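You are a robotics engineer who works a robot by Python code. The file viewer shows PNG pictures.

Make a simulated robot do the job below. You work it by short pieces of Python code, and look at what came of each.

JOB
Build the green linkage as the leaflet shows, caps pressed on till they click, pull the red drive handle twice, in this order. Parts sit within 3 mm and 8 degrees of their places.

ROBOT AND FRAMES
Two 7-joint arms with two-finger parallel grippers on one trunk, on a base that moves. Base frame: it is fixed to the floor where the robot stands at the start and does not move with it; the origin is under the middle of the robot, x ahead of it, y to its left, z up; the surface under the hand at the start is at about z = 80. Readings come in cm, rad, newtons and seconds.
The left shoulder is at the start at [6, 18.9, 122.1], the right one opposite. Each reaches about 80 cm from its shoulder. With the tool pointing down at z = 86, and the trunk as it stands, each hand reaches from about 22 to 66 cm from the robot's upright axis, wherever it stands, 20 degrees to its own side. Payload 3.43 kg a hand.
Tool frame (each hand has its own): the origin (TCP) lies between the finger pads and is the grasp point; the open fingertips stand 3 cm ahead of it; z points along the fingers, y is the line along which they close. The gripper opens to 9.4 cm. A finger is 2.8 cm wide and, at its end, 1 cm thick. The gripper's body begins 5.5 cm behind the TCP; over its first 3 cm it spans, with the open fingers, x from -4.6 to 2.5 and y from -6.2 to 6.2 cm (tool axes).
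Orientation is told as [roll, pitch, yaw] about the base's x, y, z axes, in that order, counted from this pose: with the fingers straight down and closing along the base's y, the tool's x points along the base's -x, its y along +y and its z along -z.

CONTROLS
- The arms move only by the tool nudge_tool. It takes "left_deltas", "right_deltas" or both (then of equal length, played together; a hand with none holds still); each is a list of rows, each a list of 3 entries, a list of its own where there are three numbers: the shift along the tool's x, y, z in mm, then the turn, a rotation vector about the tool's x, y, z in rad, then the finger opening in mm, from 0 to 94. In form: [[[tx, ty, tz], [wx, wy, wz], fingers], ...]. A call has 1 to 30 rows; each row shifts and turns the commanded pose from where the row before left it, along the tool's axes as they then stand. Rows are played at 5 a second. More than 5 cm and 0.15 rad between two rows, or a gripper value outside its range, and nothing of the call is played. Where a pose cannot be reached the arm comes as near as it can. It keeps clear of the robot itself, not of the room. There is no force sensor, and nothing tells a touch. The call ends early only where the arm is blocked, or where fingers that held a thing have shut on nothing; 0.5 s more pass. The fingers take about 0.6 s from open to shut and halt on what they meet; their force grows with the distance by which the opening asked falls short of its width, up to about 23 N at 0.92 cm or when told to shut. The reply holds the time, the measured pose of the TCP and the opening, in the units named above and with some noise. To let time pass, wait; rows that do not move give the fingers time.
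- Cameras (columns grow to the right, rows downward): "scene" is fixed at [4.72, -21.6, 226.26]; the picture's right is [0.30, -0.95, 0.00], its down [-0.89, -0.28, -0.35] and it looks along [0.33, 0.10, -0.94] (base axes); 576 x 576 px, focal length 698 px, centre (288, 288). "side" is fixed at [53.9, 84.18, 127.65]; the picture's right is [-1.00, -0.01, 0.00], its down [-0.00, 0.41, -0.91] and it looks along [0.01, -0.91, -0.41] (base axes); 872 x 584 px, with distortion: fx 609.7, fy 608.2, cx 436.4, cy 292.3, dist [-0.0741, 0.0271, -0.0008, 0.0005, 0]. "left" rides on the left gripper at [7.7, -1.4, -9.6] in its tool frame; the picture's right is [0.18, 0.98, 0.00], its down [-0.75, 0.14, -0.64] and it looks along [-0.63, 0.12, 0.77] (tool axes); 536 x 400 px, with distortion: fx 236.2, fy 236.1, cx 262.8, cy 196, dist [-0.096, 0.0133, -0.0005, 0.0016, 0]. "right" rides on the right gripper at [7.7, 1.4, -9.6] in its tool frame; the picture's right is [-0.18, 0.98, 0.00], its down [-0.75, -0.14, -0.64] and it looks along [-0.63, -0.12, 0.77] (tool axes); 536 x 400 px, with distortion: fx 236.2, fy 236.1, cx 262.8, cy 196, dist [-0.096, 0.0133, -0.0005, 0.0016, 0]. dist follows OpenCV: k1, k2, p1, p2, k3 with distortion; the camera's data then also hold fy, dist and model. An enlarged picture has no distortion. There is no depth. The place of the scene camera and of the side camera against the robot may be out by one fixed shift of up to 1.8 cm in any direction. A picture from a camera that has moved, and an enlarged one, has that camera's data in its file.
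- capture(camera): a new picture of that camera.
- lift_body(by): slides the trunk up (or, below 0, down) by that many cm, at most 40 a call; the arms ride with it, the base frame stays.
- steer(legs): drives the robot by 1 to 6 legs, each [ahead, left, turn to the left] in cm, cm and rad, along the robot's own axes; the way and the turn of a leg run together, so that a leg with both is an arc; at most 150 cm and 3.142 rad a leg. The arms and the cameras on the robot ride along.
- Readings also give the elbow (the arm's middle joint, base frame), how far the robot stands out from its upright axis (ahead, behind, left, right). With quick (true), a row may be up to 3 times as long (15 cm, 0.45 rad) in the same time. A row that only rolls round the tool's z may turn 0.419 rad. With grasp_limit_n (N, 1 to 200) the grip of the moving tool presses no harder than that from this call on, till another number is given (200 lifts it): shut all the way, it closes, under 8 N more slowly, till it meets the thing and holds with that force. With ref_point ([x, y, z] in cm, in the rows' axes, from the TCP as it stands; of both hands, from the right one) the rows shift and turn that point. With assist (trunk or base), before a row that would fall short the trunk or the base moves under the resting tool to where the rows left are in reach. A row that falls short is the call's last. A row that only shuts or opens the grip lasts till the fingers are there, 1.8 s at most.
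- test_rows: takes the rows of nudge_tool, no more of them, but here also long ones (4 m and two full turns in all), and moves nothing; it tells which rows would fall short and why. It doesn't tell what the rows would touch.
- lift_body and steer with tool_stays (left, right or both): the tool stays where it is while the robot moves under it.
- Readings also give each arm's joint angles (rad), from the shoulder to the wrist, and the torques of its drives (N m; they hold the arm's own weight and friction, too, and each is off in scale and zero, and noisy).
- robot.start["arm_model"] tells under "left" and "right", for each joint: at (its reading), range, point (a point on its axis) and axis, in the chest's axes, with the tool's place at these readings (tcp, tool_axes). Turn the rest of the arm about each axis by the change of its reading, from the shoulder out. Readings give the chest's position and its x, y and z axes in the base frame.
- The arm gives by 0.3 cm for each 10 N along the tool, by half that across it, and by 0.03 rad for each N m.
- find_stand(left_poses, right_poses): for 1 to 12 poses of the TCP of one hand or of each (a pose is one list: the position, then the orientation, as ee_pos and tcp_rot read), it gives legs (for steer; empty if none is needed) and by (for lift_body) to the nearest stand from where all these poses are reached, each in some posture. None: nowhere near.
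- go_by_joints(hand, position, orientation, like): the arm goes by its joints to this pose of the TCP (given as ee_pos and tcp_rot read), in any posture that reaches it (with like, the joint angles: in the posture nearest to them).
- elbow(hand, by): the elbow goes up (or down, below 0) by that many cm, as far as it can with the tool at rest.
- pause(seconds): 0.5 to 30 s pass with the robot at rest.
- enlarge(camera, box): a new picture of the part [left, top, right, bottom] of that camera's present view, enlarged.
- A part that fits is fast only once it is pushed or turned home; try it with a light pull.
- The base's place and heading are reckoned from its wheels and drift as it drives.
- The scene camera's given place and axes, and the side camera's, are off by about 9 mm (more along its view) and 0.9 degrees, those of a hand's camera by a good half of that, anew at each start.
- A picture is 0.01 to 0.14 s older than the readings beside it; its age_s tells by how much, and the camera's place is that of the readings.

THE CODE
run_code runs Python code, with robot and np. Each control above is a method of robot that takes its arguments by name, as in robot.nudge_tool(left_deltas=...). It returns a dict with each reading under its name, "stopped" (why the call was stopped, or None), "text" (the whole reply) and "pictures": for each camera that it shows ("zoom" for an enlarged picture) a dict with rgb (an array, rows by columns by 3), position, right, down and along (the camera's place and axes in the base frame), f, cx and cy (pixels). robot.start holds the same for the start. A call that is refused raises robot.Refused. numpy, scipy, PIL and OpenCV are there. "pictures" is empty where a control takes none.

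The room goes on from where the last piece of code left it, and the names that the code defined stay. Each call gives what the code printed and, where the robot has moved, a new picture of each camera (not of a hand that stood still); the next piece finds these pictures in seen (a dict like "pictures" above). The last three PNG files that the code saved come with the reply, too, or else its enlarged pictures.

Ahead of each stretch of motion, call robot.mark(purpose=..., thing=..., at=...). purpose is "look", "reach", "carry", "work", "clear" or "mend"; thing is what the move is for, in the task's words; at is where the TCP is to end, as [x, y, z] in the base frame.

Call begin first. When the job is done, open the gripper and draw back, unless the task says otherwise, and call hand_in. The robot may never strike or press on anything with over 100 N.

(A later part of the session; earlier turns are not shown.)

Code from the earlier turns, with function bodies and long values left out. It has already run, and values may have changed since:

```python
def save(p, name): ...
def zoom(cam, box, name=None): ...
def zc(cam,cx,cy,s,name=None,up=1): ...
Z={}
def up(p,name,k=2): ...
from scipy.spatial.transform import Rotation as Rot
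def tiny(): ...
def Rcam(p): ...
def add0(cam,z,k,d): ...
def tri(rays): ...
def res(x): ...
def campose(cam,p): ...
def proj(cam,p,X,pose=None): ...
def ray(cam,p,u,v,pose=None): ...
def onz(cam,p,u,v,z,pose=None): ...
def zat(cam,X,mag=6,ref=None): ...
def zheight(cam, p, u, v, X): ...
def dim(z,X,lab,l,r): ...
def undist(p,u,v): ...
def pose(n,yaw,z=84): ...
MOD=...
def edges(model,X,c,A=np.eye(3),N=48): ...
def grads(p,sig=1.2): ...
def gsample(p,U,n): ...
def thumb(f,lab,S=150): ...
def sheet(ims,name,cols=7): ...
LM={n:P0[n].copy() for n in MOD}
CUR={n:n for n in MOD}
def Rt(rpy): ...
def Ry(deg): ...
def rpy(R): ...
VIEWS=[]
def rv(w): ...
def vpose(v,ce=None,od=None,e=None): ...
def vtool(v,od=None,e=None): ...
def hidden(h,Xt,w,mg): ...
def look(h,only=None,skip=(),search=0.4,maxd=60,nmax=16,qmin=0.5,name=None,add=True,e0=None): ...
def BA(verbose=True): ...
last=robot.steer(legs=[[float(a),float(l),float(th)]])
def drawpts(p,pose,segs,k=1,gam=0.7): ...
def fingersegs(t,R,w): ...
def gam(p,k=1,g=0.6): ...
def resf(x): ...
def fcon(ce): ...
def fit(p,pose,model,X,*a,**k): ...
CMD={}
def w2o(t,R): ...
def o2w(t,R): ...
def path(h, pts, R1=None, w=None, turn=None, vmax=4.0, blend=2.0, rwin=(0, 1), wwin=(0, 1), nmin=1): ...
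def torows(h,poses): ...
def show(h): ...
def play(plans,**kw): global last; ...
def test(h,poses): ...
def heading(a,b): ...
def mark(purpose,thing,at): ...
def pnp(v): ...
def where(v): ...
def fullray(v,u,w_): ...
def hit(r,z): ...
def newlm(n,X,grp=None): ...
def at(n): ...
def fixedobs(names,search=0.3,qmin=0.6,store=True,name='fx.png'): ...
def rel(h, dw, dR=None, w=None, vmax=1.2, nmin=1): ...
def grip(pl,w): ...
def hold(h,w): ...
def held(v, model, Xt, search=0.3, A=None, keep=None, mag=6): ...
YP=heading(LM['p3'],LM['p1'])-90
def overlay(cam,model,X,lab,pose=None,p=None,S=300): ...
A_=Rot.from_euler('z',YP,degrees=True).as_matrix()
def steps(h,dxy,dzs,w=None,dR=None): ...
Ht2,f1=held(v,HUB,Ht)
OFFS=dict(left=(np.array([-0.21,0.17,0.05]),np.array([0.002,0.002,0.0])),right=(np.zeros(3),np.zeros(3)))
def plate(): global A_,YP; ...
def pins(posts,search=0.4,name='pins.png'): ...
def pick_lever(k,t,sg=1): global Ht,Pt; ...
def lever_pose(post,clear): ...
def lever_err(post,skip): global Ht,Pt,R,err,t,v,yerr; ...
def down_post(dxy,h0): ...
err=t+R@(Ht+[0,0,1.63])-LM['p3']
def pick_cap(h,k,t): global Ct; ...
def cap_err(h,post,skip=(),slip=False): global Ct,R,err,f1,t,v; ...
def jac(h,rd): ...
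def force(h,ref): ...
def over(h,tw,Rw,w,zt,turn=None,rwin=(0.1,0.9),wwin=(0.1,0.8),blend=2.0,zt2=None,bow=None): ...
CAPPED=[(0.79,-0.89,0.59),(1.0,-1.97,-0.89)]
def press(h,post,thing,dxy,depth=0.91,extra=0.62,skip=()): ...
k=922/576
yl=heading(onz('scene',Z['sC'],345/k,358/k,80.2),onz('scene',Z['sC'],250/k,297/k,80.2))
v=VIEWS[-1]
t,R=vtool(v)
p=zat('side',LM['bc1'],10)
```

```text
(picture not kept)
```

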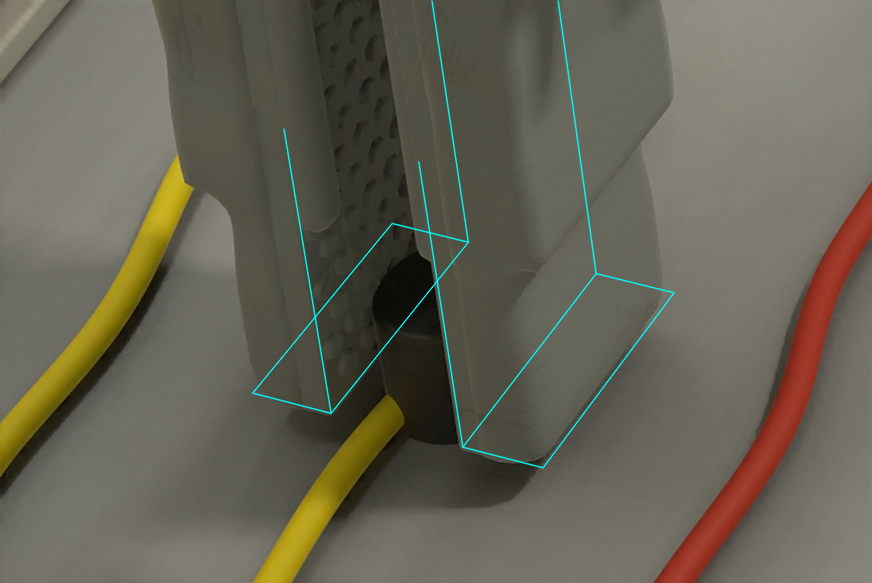

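```python
VIEWS.pop();Ct=Ct+[0.015,0,-0.025]
OFFS['left']=(np.array([-0.22,0.09,0.1]),np.array([-0.002,0.001,0.003]))
tw=LM['p3']+[0,0,0.45+1.5]-Ry(YP)@Ct
mark("carry","black cap",tw-[0,0,1.3])
pl=over('left',tw,Ry(YP),0,92,zt2=93.5)
play({'left':pl[:2]})
p=zat('side',LM['bc1'],10)
def yel(p): 
    a=p['rgb'].astype(int);return (a[...,0]>90)&(a[...,1]>75)&(a[...,2]<50)
a,b=yel(Z['g']),yel(p);same=(a&b).sum()/a.sum();print('lead unchanged',same);save(p['rgb'][::2,::2],'b.png')
if same>0.9:
    play({'left':pl[2:]})
    cap_err('left','p3');sheet([thumb(f1,'cap',300),zat('side',LM['p3'],9)['rgb'][140:440,290:590]],'a.png')
```

```text
left t=79.7 cmd [71.89 35.12 88.41] [-0.004  0.001  1.267] read-cmd [-0.34  0.26  0.06] [0.002 0.002 0.003] w 1.48 tq [0.29, -16.87, -10.49, -4.79, -0.02, -0.13, 0.01] chest z 121.99 stopped None
lead unchanged 0.9987640970183841
left t=85.8 cmd [ 45.98 -49.58  88.18] [ 0.002 -0.001 -0.234] read-cmd [-0.07  0.4  -0.11] [0.001 0.005 0.006] w 1.48 tq [0.49, -17.34, -9.81, -4.36, 0.03, -0.21, 0.02] chest z 121.88 stopped None
seen tool [ 45.915 -49.266  87.95 ] [ 0.003  0.006 -0.23 ] seen-cmd [-0.044  0.326 -0.226] [0.002 0.006 0.007] n 9
cap in tool [-0.158  0.032  2.072] s 0.005 q 0.49 res 1.9 cap bottom - tip [0.15  0.252 0.123]
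at 86 s; pictures: scene, left, side, b.png, left_lm.png, a.png
```

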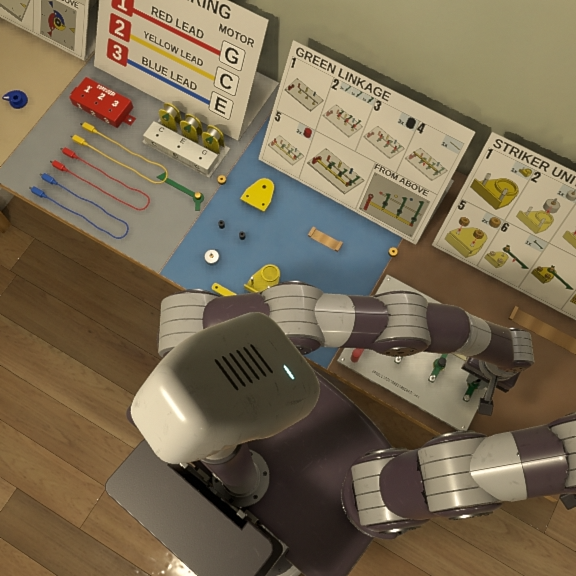

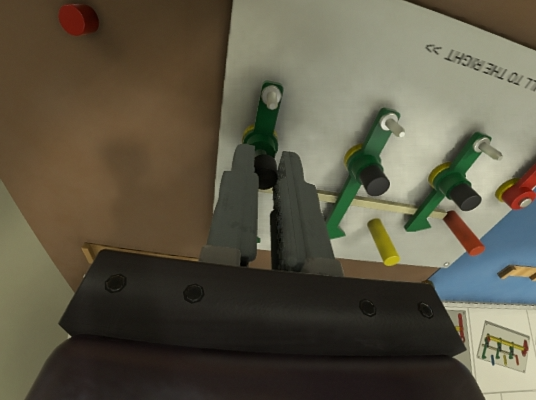

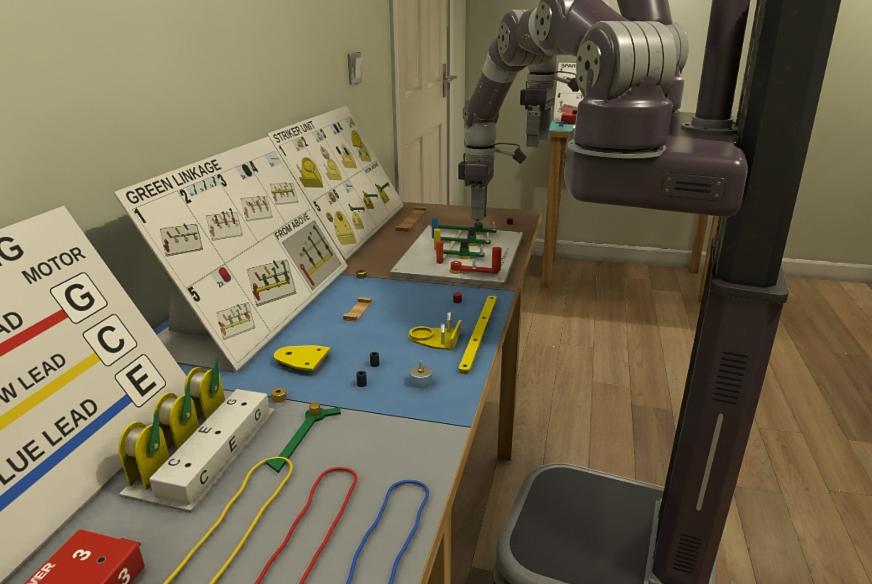

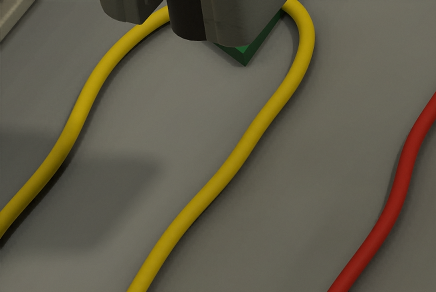

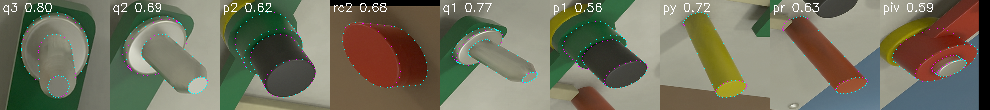

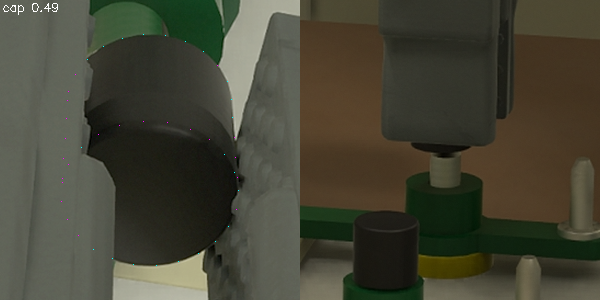

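```python
print(last['left_joint angles'])
play({'left':steps('left',[-0.05,-0.11],[0.06])+steps('left',[-0.09,-0.21],[0.08])})
cap_err('left','p3');sheet([thumb(f1,'cap',300),zat('side',LM['p3'],9)['rgb'][140:440,290:590]],'a.png')
```

```text
[-0.881, 1.237, 0.286, 0.792, 0.003, 0.829, 1.035]
left t=86.6 cmd [ 45.89 -49.79  88.26] [ 0.002 -0.001 -0.234] read-cmd [-0.1   0.37 -0.12] [0.003 0.004 0.006] w 1.48 tq [0.35, -17.53, -9.87, -4.48, -0.02, -0.28, 0.0] chest z 121.88 stopped None
seen tool [ 45.772 -49.477  88.08 ] [ 0.003  0.006 -0.229] seen-cmd [-0.097  0.325 -0.176] [0.002 0.006 0.007] n 9
cap in tool [-0.158  0.031  2.072] s 0.004 q 0.51 res 1.8 cap bottom - tip [0.005 0.042 0.253]
at 87 s; pictures: scene, side, left_lm.png, a.png
```

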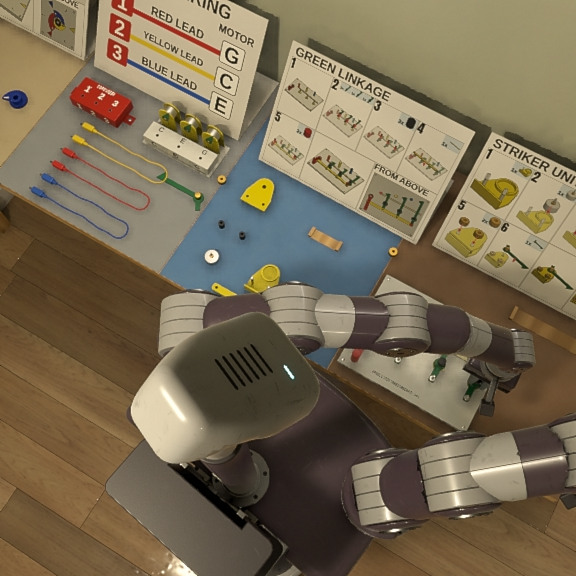

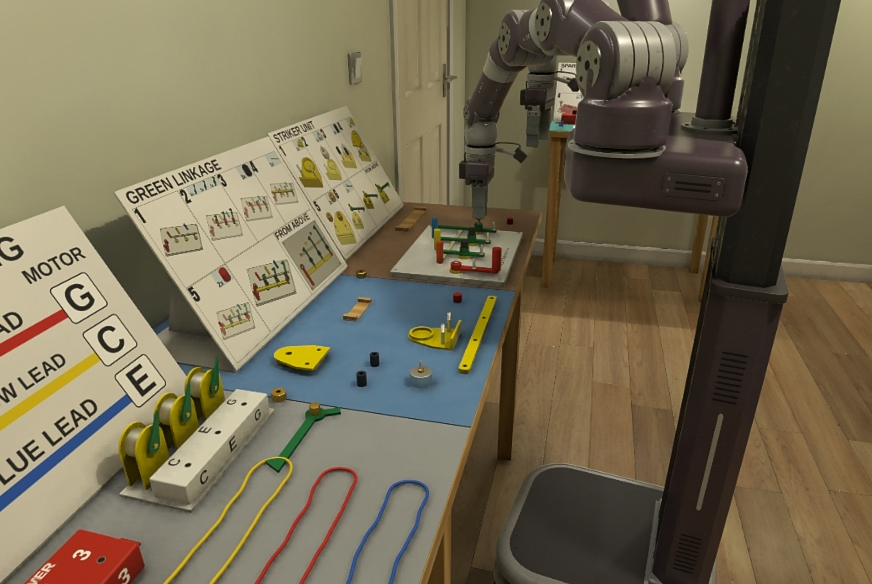

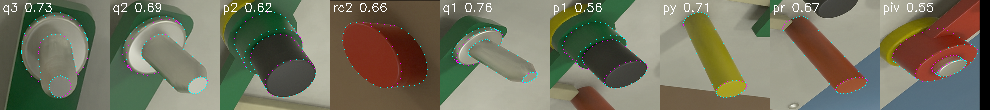

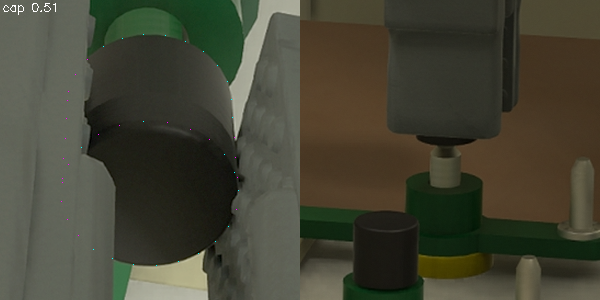

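```python
press('left','p3','black cap',[0.0,-0.02],depth=0.88,extra=0.68)
```

```text
left t=88.3 cmd [ 45.89 -49.81  86.44] [ 0.002 -0.001 -0.234] read-cmd [-0.05  0.32  0.49] [0.003 0.003 0.006] w 1.48 tq [-2.05, -12.29, -6.9, -2.79, 0.77, -0.7, -0.01] chest z 121.97 stopped None
force on hand [ 3.8  3.  10.5]
seen tool [ 45.774 -49.517  86.899] [ 0.003  0.003 -0.229] seen-cmd [-0.095  0.305  0.456] [0.001 0.003 0.008] n 8
cap in tool [-0.158  0.034  2.072] s 0.003 q 0.47 res 1.8 cap bottom - tip [ 0.018  0.001 -0.927]
left t=89.0 cmd [ 45.89 -49.81  87.3 ] [ 0.002 -0.001 -0.234] read-cmd [-0.05  0.33 -0.37] [0.001 0.004 0.006] w 1.48 tq [-1.08, -20.02, -11.39, -4.71, 0.49, 0.37, -0.01] chest z 121.95 stopped None
force on hand [ 3.6 -1.8 -6.7]
seen tool [ 45.774 -49.509  86.897] [ 0.002  0.004 -0.229] seen-cmd [-0.096  0.312 -0.405] [0.001 0.004 0.007] n 8
cap in tool [-0.158  0.03   2.067] s 0.002 q 0.52 res 1.9 cap bottom - tip [ 0.012  0.004 -0.924]
rose by 0.003470548039302912
at 89 s; pictures: scene, left, side, left_lm.png, a.png
```

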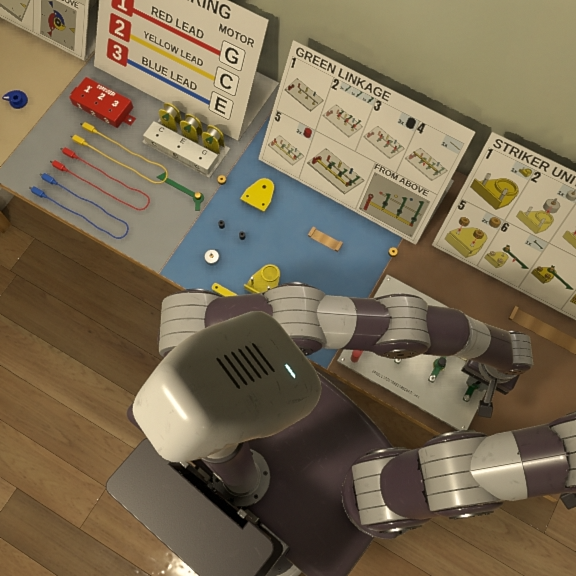

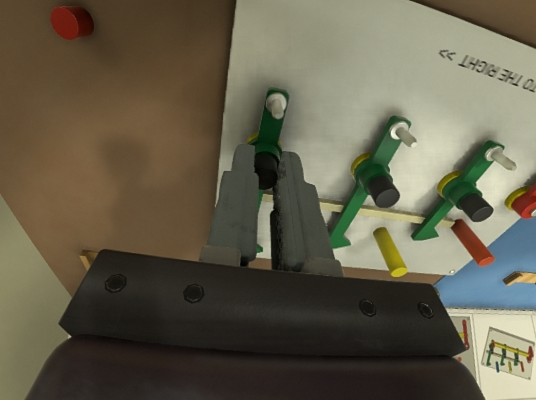

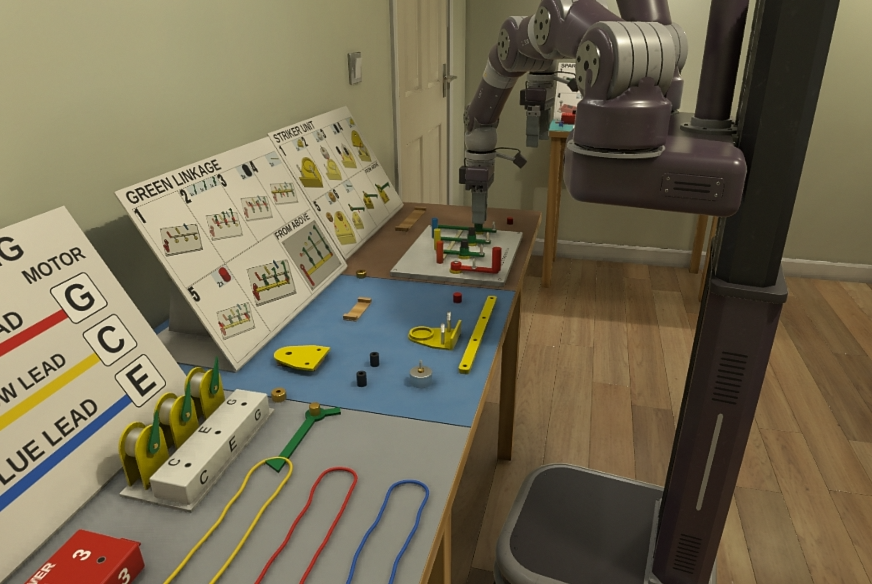

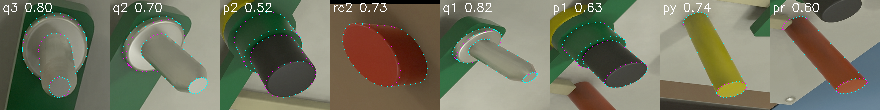

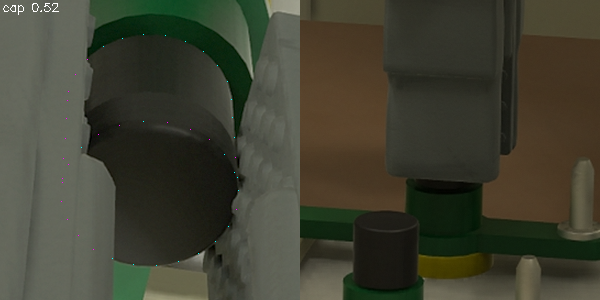

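```python
MOD['p3']=CAPPED
k=922/576
BC=(LM['b1']+LM['b4'])/2;YB=heading(LM['b4'],LM['b1'])-90;AB=Rot.from_euler('z',YB,degrees=True).as_matrix();print(BC,YB,YP)
for a,b in [((272,578),(645,273)),((387,645),(678,198))]:
    print('bracket wall top',AB.T@(tri([ray('scene',Z['sA'],a[0]/k,a[1]/k),ray('side',Z['db'],*b)])-BC))
vv=VIEWS[4];tt,RR=vtool(vv)
X=tri([ray(0,Z['fl2'],1020-536,262,vpose(vv)),ray('side',Z['fs'],268,298)]);print('finger step',RR.T@(X-tt))
SG=-2.1
saveC=list(CMD['left']);CMD['left'][2]=28.
tL,RL=w2o([63.7,14.2,101.7],Ry(-22))
plL=path('left',[np.r_[CMD['left'][0][:2],94],tL],RL,28,rwin=(0.2,1),blend=2)
tw=BC+AB@[0,SG,0]+[0,0,3+1.6];tg,Rg=w2o(tw,Ry(YB-90))
plR=path('right',[tg+[0,0,8],tg],Rg,26,rwin=(0.0,0.9),wwin=(0,0.8),blend=2.5)
plR=[tuple(CMD['right'])]*7+plR
n=max(len(plL),len(plR));print(len(plL),len(plR))
print(robot.test_rows(left_deltas=torows('left',plL+[plL[-1]]*(n-len(plL))),right_deltas=torows('right',plR))['text'])
CMD['left']=saveC
```

```text
[47.933 -2.826 80.742] -13.273591247468701 -13.361832998441429
bracket wall top [3.037 6.751 1.243]
bracket wall top [2.986 0.338 1.306]
finger step [1.464 6.127 0.001]
21 27
every row is in reach
at 89 s; pictures: scene, side
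```

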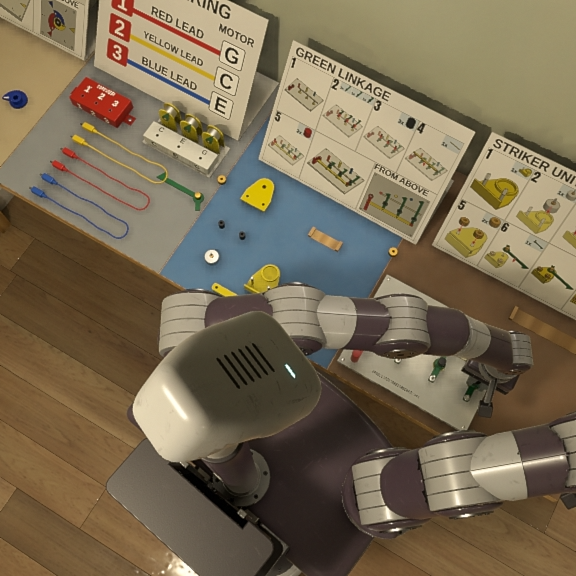

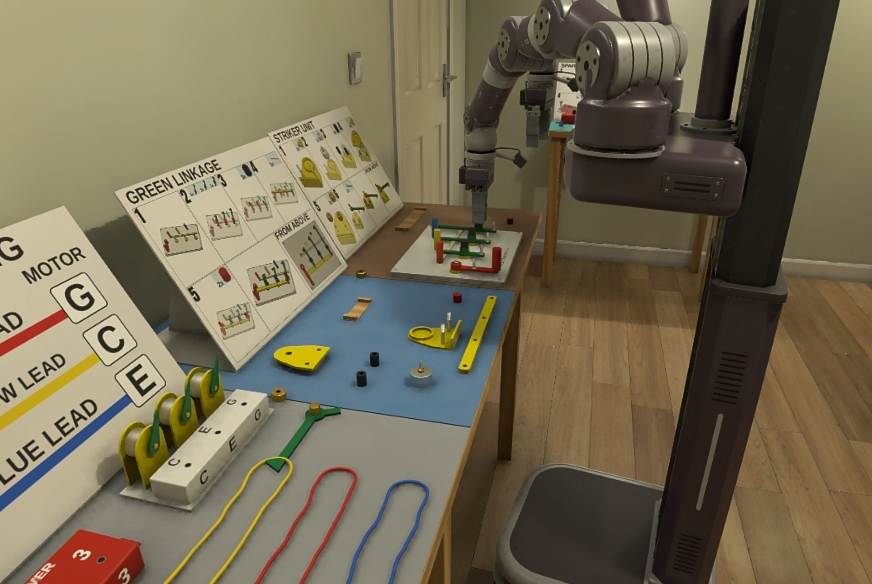

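```python
mark("clear","black cap",[63.7,14.2,101.7])
play({'left':hold('left',28)})
SG=0
tw=BC+[0,0,3+1.6];tg,Rg=w2o(tw,Ry(YB-90))
plR=[tuple(CMD['right'])]*7+path('right',[tg+[0,0,8],tg],Rg,26,rwin=(0.0,0.9),wwin=(0,0.8),blend=2.5)
mark("reach","yellow bar",BC+[0,0,2.35])
play({'left':plL,'right':plR})
v=look('right',search=0.6,maxd=30);BA();plate();t,R=where(v)
for n in ('b1','b2','b3','b4'): print(n,R.T@(at(n)-t))
pins(['piv','p1','p2','p3'])
```

```text
left t=89.7 cmd [ 45.89 -49.81  87.3 ] [ 0.002 -0.001 -0.234] read-cmd [-0.17  0.3  -0.05] [0.002 0.004 0.001] w 2.77 tq [0.65, -17.61, -9.85, -4.39, 0.01, -0.16, -0.06] chest z 121.88 stopped None
left t=96.3 cmd [ 63.6   14.25 101.69] [-0.    -0.    -0.382] read-cmd [-0.01  0.14 -0.09] [-0.001  0.001  0.002] w 2.77 tq [0.55, -10.38, -8.64, -3.61, 0.06, -0.15, -0.05] chest z 121.74 stopped None
right t=96.3 cmd [47.87 -2.81 85.33] [ 0.    -0.    -1.801] read-cmd [-0.16  0.07 -0.06] [-0.002  0.004  0.001] w 2.7 tq [-0.44, -15.63, -8.99, -3.29, -0.06, 0.03, -0.06] chest z 121.74 stopped None
rms 0.49 outl [(1, 'ht', 3.5)]
left [-0.128 -0.397  0.384] [-0.016  1.873 -3.195] +- [0.016 0.023 0.023]
right [-0.183 -0.047  0.114] [ 2.939 -0.655  1.488] +- [0.035 0.038 0.027]
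odo [0.043 0.057 0.014] [ 0.372  0.278 -2.39 ]
seen tool [47.751 -2.711 85.402] [-0.001 -0.003 -1.802] seen-cmd [-0.181  0.118  0.064] [-0.003  0.001  0.001] n 2
b1 [11.937  0.216  4.615]
b2 [3.937 0.212 4.64 ]
b3 [-4.064  0.211  4.659]
b4 [-12.063   0.206   4.681]
pin at piv [-3.588 -0.004] deg 0.1 q 0.93
pin at p1 [-3.596 -0.023] deg 0.4 q 0.95
pin at p2 [-3.556 -0.001] deg 0.0 q 0.88
pin at p3 [-3.578  0.022] deg -0.3 q 0.85
at 96 s; pictures: scene, right, left, side, right_lm.png, pins.png
```

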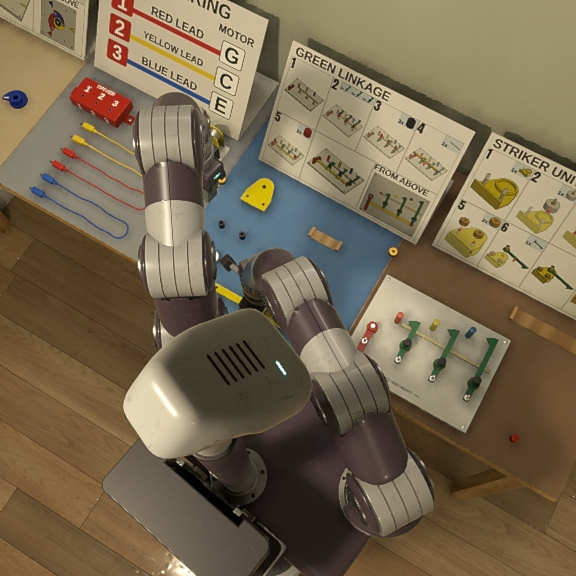

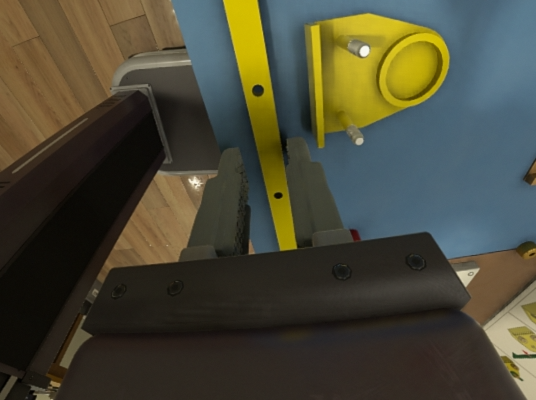

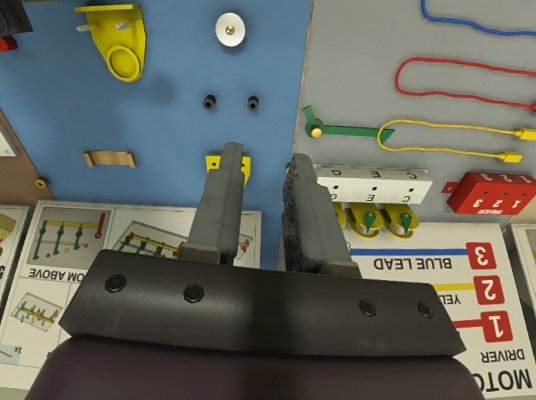

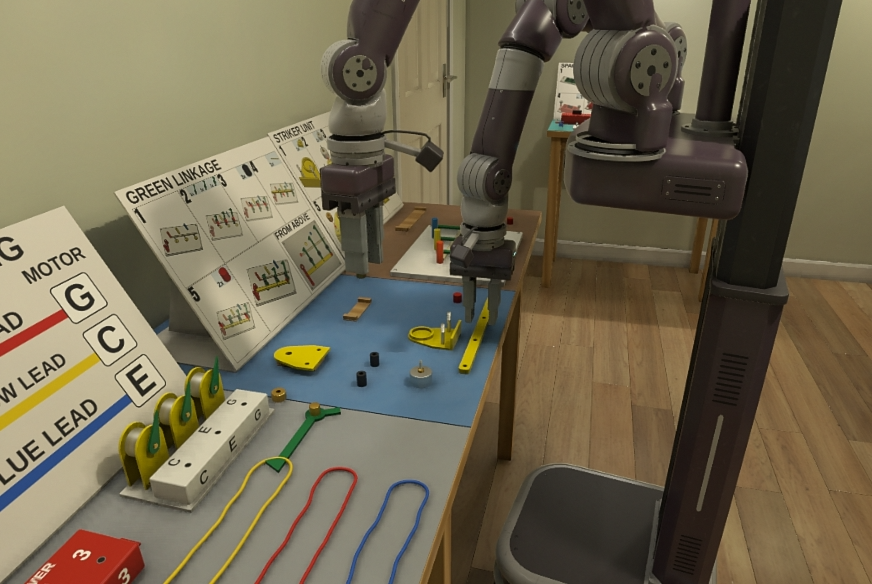

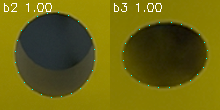

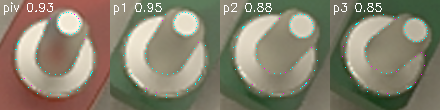

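```python
BC=(LM['b1']+LM['b4'])/2;d=BC+[0,0,2.34]-t
play({'right':grip(steps('right',d[:2]*0.9,[d[2]*0.35,d[2]*0.7,d[2]*0.92,d[2]]),0)})
v=look('right',skip=['b1','b2','b3','b4'],search=0.3,maxd=45,add=False)
if len(v['obs']): pnp(v)
t,R=where(v)
HOLE=MOD['b1']
B2,f2=held(v,HOLE,R.T@(at('b2')-t),search=0.3);B3,f3=held(v,HOLE,R.T@(at('b3')-t),search=0.3)
print(B2,B3,f2['q'],f3['q'],np.linalg.norm(B2-B3),'was',R.T@(at('b2')-t),R.T@(at('b3')-t))
fixedobs(['b1','b2'],store=False)
```

```text
right t=97.9 cmd [48.03 -2.92 83.02] [ 0.    -0.    -1.801] read-cmd [-0.17  0.14 -0.02] [-0.004  0.005  0.001] w 1.52 tq [-0.44, -16.2, -8.81, -3.13, -0.05, -0.04, -0.07] chest z 121.74 stopped None
seen tool [47.926 -2.805 83.032] [-0.001 -0.003 -1.804] seen-cmd [-0.174  0.133  0.002] [-0.002  0.002 -0.001] n 0
[ 4.005 -0.015  2.271] [-3.967 -0.011  2.288] 1.0 0.5208333333333334 7.972146150384873 was [3.982 0.015 2.271] [-4.019  0.026  2.288]
side b1 q 1.00 [0.13 0.02]; side b2 q 1.00 [0.14 0.02]; scene b1 q 0.65 [-0.07  0.09]; scene b2 q 0.42 [-0.14 -0.09];
at 98 s; pictures: scene, right, side, t.png, fx.png
```

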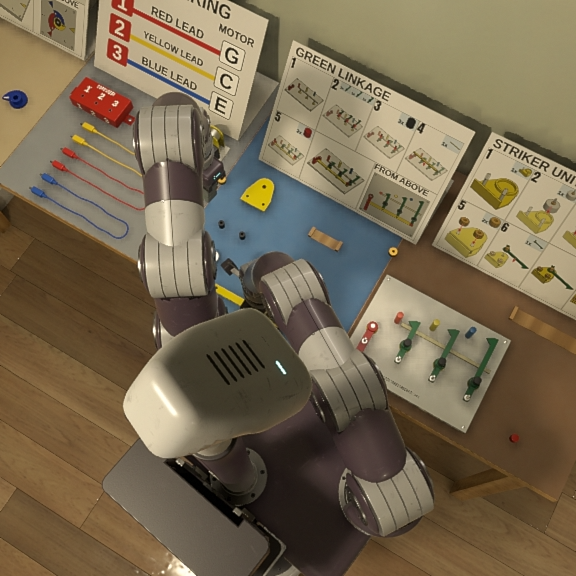

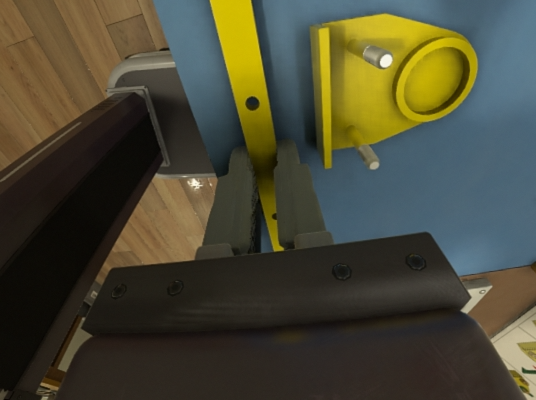

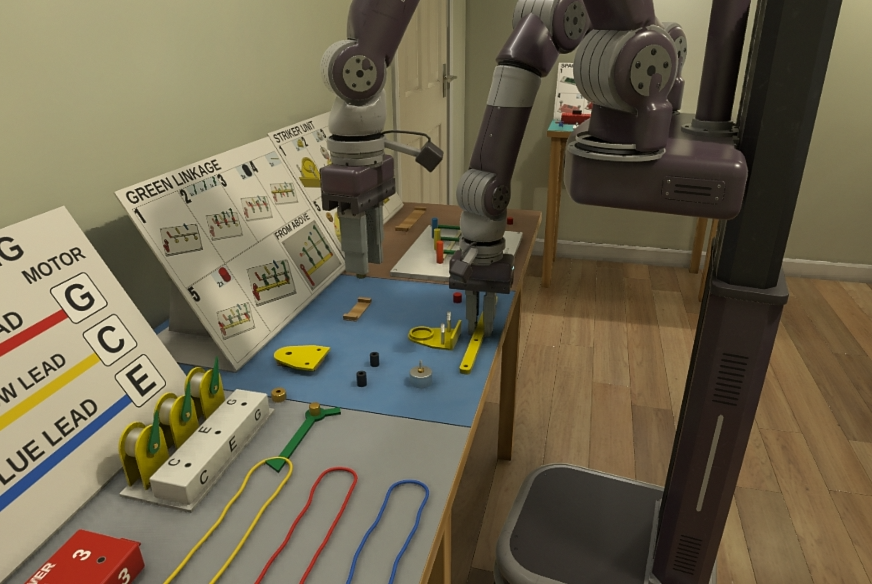

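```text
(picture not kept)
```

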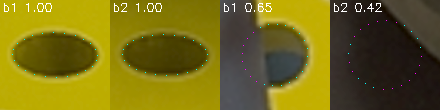

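```python
for n in ('b1','b2','b3','b4'): del CUR[n]
B2[2]=2.32
QS=['hp','q1','q2','q3'];PC=np.mean([LM[n] for n in QS],0)
for n in QS: print(n,A_.T@(LM[n]-PC))
OFFS['right']=(np.array([-0.22,0.13,0.04]),np.array([-0.003,0.001,0.0]))
tw=PC+[0,0,0.7+0.82+2.32]
mark("carry","yellow bar",tw-[0,0,2.5])
play({'right':over('right',tw,Ry(YP-90),0,93,blend=1.8)})
def bar_err(skip=QS,side=True):
    global v,t,R,B2,E
    v=look('right',search=0.5,maxd=30,skip=skip);pnp(v);t,R=where(v);print('res',np.abs(v['res']).max(),v['sd'])
    B2,f2=held(v,HOLE,B2,search=0.2);print('B2',B2,f2['q'],f2['s'])
    E=[A_.T@(t+R@(B2+[8-8*i,0,0.82])-LM[n]) for i,n in enumerate(QS)]
    for e in E: print('hole - pin (plate axes)',e)
    ims=[thumb(f2,'b2',250)]
    if side:
        ims+=[overlay('side',HOLE,t+R@(B2+[8,0,0]),'side b1',S=250),overlay('side',HOLE,t+R@B2,'side b2',S=250),overlay('scene',HOLE,t+R@(B2+[8,0,0]),'scene b1',S=250)]
    sheet(ims,'b.png');save(zat('side',LM['q1'],8),'a.png')
bar_err()
```

```text
hp [-0.006 11.993  0.001]
q1 [-0.02   3.978 -0.002]
q2 [ 0.029 -4.005  0.005]
q3 [ -0.003 -11.966  -0.004]
right t=101.2 cmd [ 45.43 -37.12  88.06] [ 0.001  0.003 -1.802] read-cmd [-0.29  0.14  0.05] [-0.001  0.005  0.004] w 1.52 tq [-0.33, -12.1, -7.04, -1.47, 0.02, 0.05, -0.1] chest z 121.82 stopped None
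seen tool [ 45.052 -37.015  88.141] [-0.004  0.004 -1.802] seen-cmd [-0.362  0.119  0.084] [0.001 0.004 0.002] n 3
res 0.23523290708919053 [0.013 0.017 0.032 0.002 0.002 0.001]
B2 [ 3.996 -0.018  2.32 ] 1.0 0.0208553029063626
hole - pin (plate axes) [-0.188 -0.029  0.785]
hole - pin (plate axes) [-0.156 -0.014  0.761]
hole - pin (plate axes) [-0.187 -0.031  0.725]
hole - pin (plate axes) [-0.135 -0.069  0.707]
side b1 shift [ 0.002 -0.012] s -0.043 q 1.00
side b2 shift [-0.     0.007] s -0.040 q 1.00
scene b1 shift [ 0.014 -0.004] s -0.022 q 1.00
at 101 s; pictures: scene, right, side, right_lm.png, b.png, a.png
```

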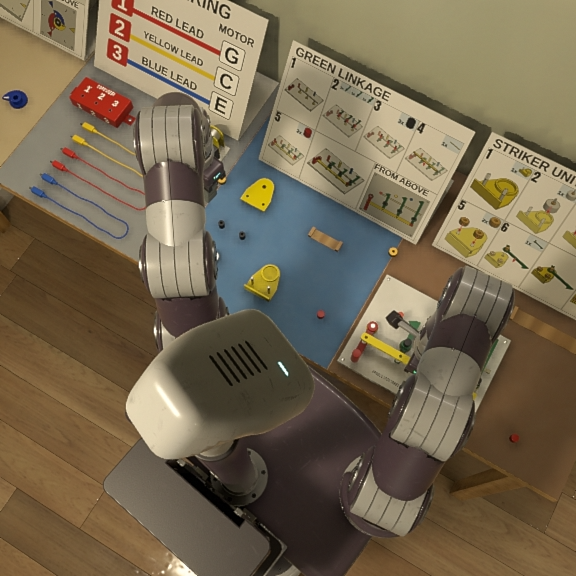

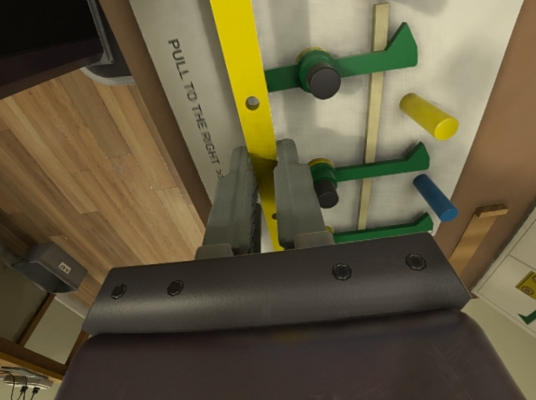

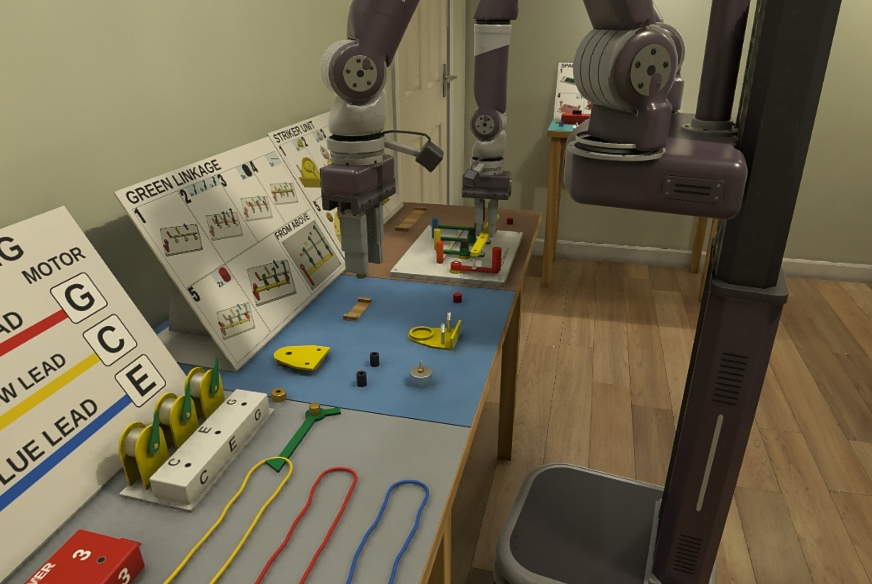

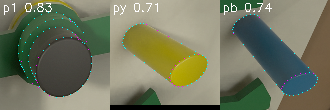

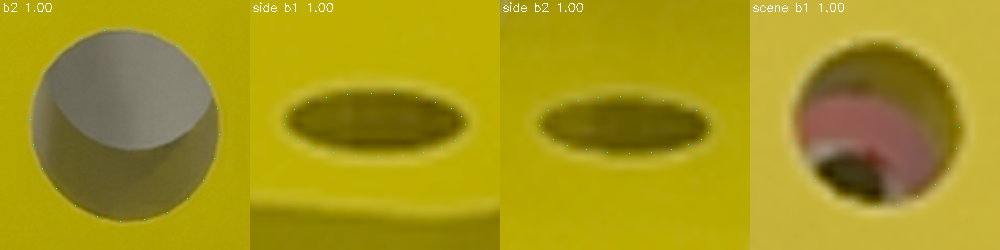

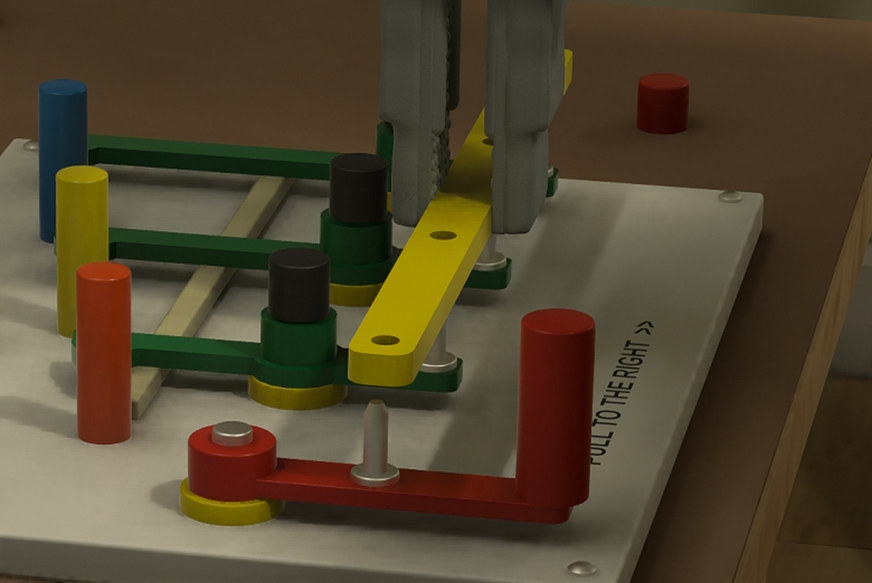

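```python
d=A_@[0.167,0.035,0]
play({'right':steps('right',d[:2],[-0.3,-0.55],dR=rv(A_@[-0.003,-0.003,-0.0018]))})
bar_err()
```

```text
right t=101.9 cmd [ 45.6  -37.13  87.51] [ 0.004 -0.    -1.804] read-cmd [-0.27  0.15 -0.09] [ 0.003 -0.003  0.006] w 1.52 tq [-0.63, -11.75, -6.91, -1.18, -0.13, -0.11, -0.02] chest z 121.82 stopped None
seen tool [ 45.253 -36.996  87.572] [ 0.005  0.003 -1.803] seen-cmd [-0.331  0.143  0.065] [ 0.002 -0.003  0.003] n 3
res 0.1706230853957399 [0.012 0.018 0.031 0.002 0.002 0.001]
B2 [ 3.996 -0.018  2.32 ] 1.0 0.020647961787699343
hole - pin (plate axes) [0.041 0.033 0.205]
hole - pin (plate axes) [0.067 0.048 0.188]
hole - pin (plate axes) [0.031 0.031 0.159]
hole - pin (plate axes) [ 0.077 -0.007  0.148]
side b1 shift [-0.017 -0.031] s -0.049 q 1.00
side b2 shift [-0.009 -0.002] s -0.045 q 1.00
scene b1 shift [ 0.023 -0.016] s -0.020 q 1.00
at 102 s; pictures: scene, right, side, right_lm.png, b.png, a.png
```

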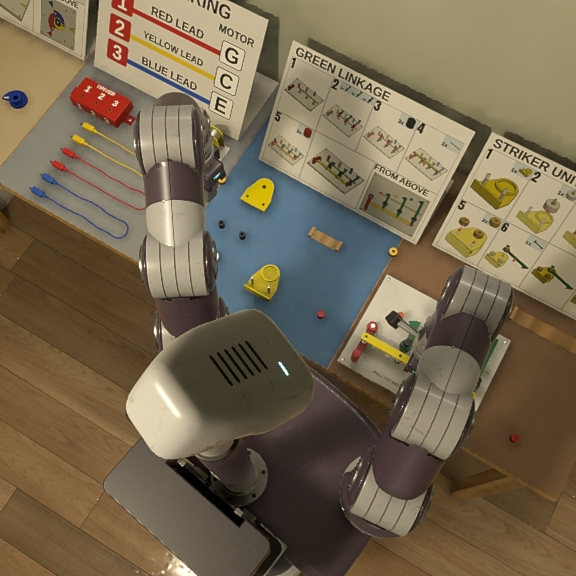

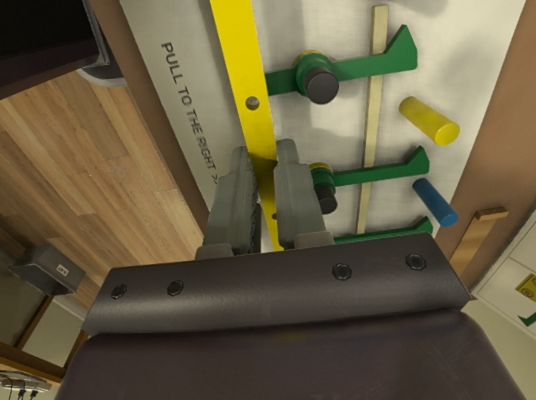

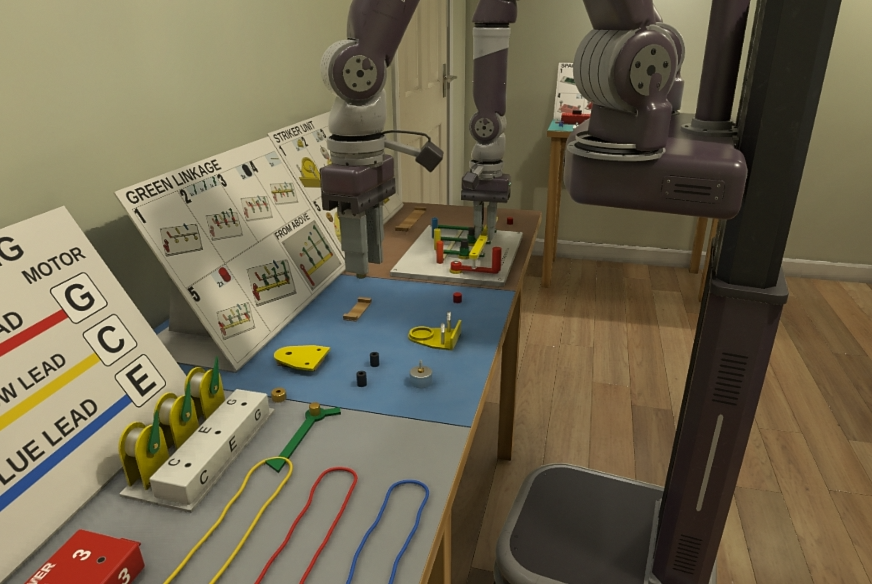

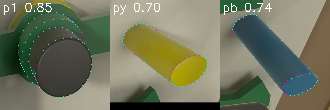

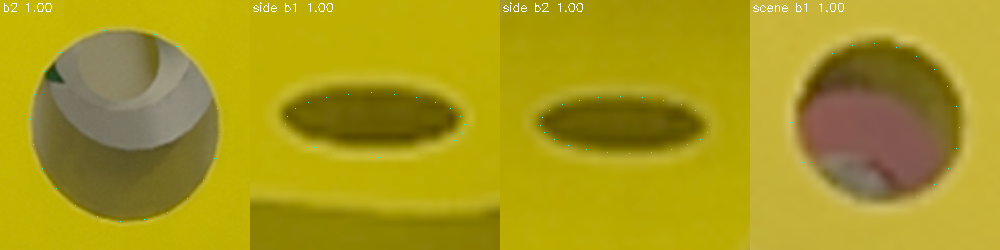

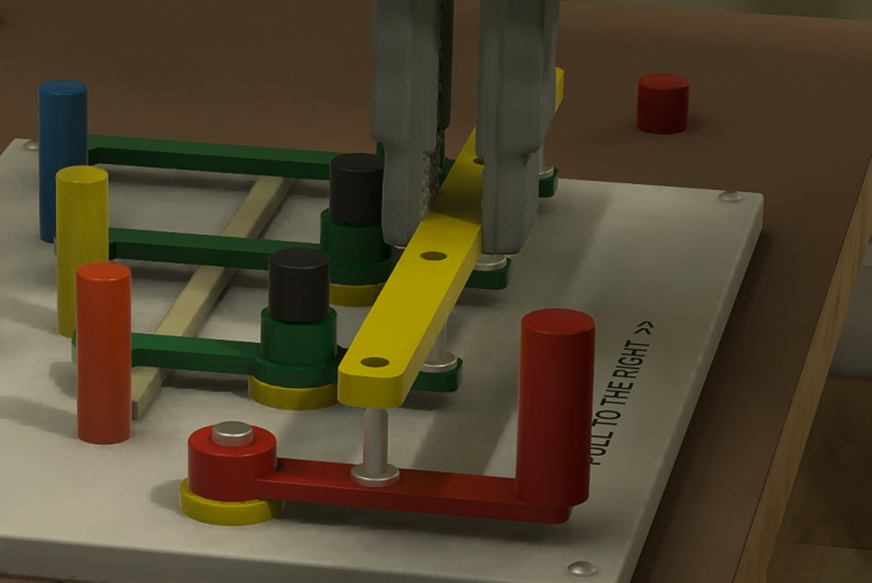

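```python
ref0=last
d=A_@[-0.05,-0.025,0]
pl=steps('right',d[:2],[-0.15,-0.35,-0.55,-0.75,-1.2,-1.6,-1.9,-2.06])
play({'right':pl[:4]});F=force('right',ref0);bar_err(side=False)
if max(e[2] for e in E)<-0.4 and F[2]<6 and abs(B2[0]-3.996)<0.02:
    play({'right':pl[4:]});F=force('right',ref0);B2s=B2.copy();bar_err(side=False)
```

```text
right t=103.0 cmd [ 45.54 -37.14  86.76] [ 0.004 -0.    -1.804] read-cmd [-0.23  0.29 -0.04] [-0.002 -0.001  0.002] w 1.52 tq [-0.53, -12.25, -6.58, -1.22, -0.04, -0.02, -0.07] chest z 121.82 stopped None
force on hand [ 0.4  0.2 -1. ]
seen tool [ 45.219 -36.957  86.816] [ 0.005  0.001 -1.803] seen-cmd [-0.311  0.195  0.059] [ 0.    -0.002  0.003] n 3
res 0.3923884450195226 [0.012 0.018 0.031 0.002 0.002 0.001]
B2 [ 3.993 -0.018  2.32 ] 0.9791666666666666 0.012531551976194854
hole - pin (plate axes) [ 0.001  0.054 -0.574]
hole - pin (plate axes) [ 0.025  0.069 -0.576]
hole - pin (plate axes) [-0.014  0.052 -0.589]
hole - pin (plate axes) [ 0.029  0.014 -0.585]
right t=104.3 cmd [ 45.55 -37.14  85.45] [ 0.004 -0.    -1.804] read-cmd [-0.23  0.12  0.05] [-0.002  0.001  0.002] w 1.52 tq [-0.87, -11.33, -7.43, -0.87, -0.1, -0.19, -0.1] chest z 121.83 stopped None
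force on hand [-0.4 -0.5  0.4]
seen tool [ 45.243 -37.003  85.547] [ 0.005  0.    -1.803] seen-cmd [-0.287  0.149  0.1  ] [-0.001 -0.002  0.003] n 3
res 0.5126988557938451 [0.012 0.019 0.03  0.002 0.002 0.001]
B2 [ 3.99 -0.02  2.32] 0.5625 0.02270344289045741
hole - pin (plate axes) [ 0.036  0.011 -1.852]
hole - pin (plate axes) [ 0.059  0.025 -1.848]
hole - pin (plate axes) [ 0.019  0.008 -1.856]
hole - pin (plate axes) [ 0.061 -0.03  -1.846]
at 104 s; pictures: scene, right, side, right_lm.png, b.png, a.png
```

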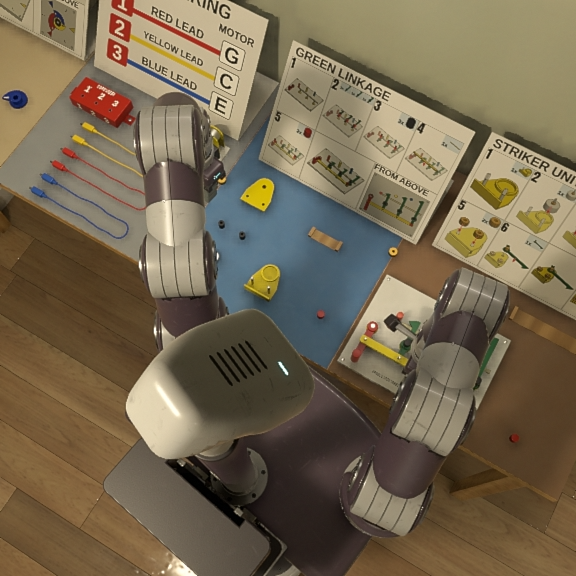

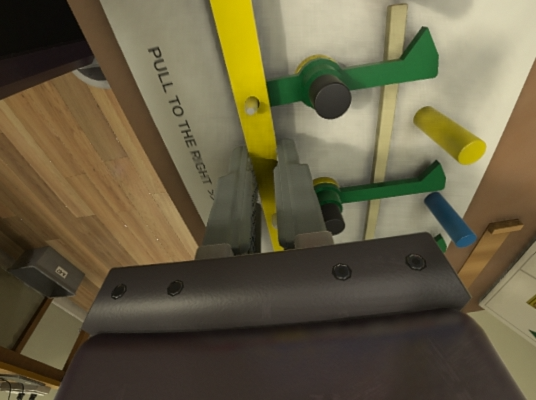

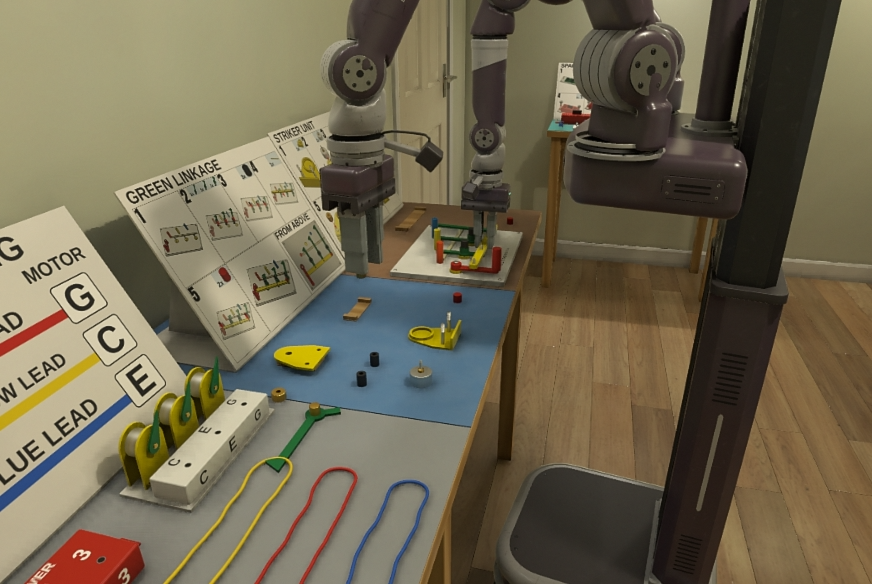

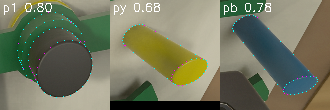

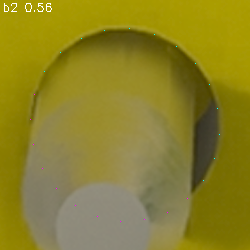

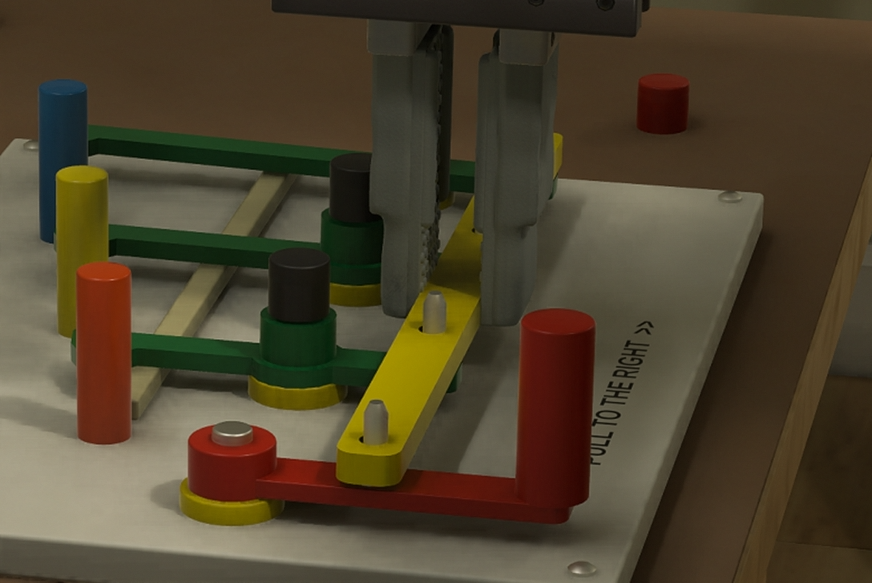

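```python
PINB=[(0.17,0,0),(0.3,-1.0,-0.27,'notop')]
for n in QS: MOD[n]=PINB
mark("clear","yellow bar",CMD['right'][0])
play({'right':hold('right',28)})
OFFS['right']=(np.array([-0.24,0.14,0.06]),np.array([-0.001,0.0,0.002]))
mark("reach","red cap",at('rc1')+[0,0,2.0])
play({'right':over('right',at('rc1')+[0,0,3.9],Ry(YP),28,93,zt2=92.5,rwin=(0.12,0.92))})
v=look('right',search=0.5,maxd=35,skip=QS);pnp(v);t,R=where(v)
print('cap in tool',R.T@(at('rc1')-t),list(v['obs']),v['sd'])
save(zat('scene',LM['q2'],4),'a.png')
```

```text
right t=104.8 cmd [ 45.55 -37.14  85.45] [ 0.004 -0.    -1.804] read-cmd [-0.28  0.21 -0.09] [-0.002  0.001  0.002] w 2.81 tq [-0.56, -12.04, -6.87, -0.87, -0.06, -0.12, -0.07] chest z 121.82 stopped None
right t=108.1 cmd [ 51.57 -14.9   85.25] [ 0.001 -0.    -0.233] read-cmd [-0.15  0.1  -0.08] [-0.004  0.006  0.002] w 2.81 tq [-0.13, -15.31, -8.11, -2.39, 0.05, -0.04, -0.06] chest z 121.79 stopped None
seen tool [ 51.434 -14.769  85.159] [-0.007  0.009 -0.234] seen-cmd [-0.175  0.156 -0.096] [-0.006  0.01   0.001] n 4
cap in tool [ 0.028 -0.005  3.744] ['rc1', 'piv', 'pr', 'p1'] [0.021 0.014 0.031 0.002 0.002 0.001]
at 108 s; pictures: scene, right, side, right_lm.png, a.png
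```

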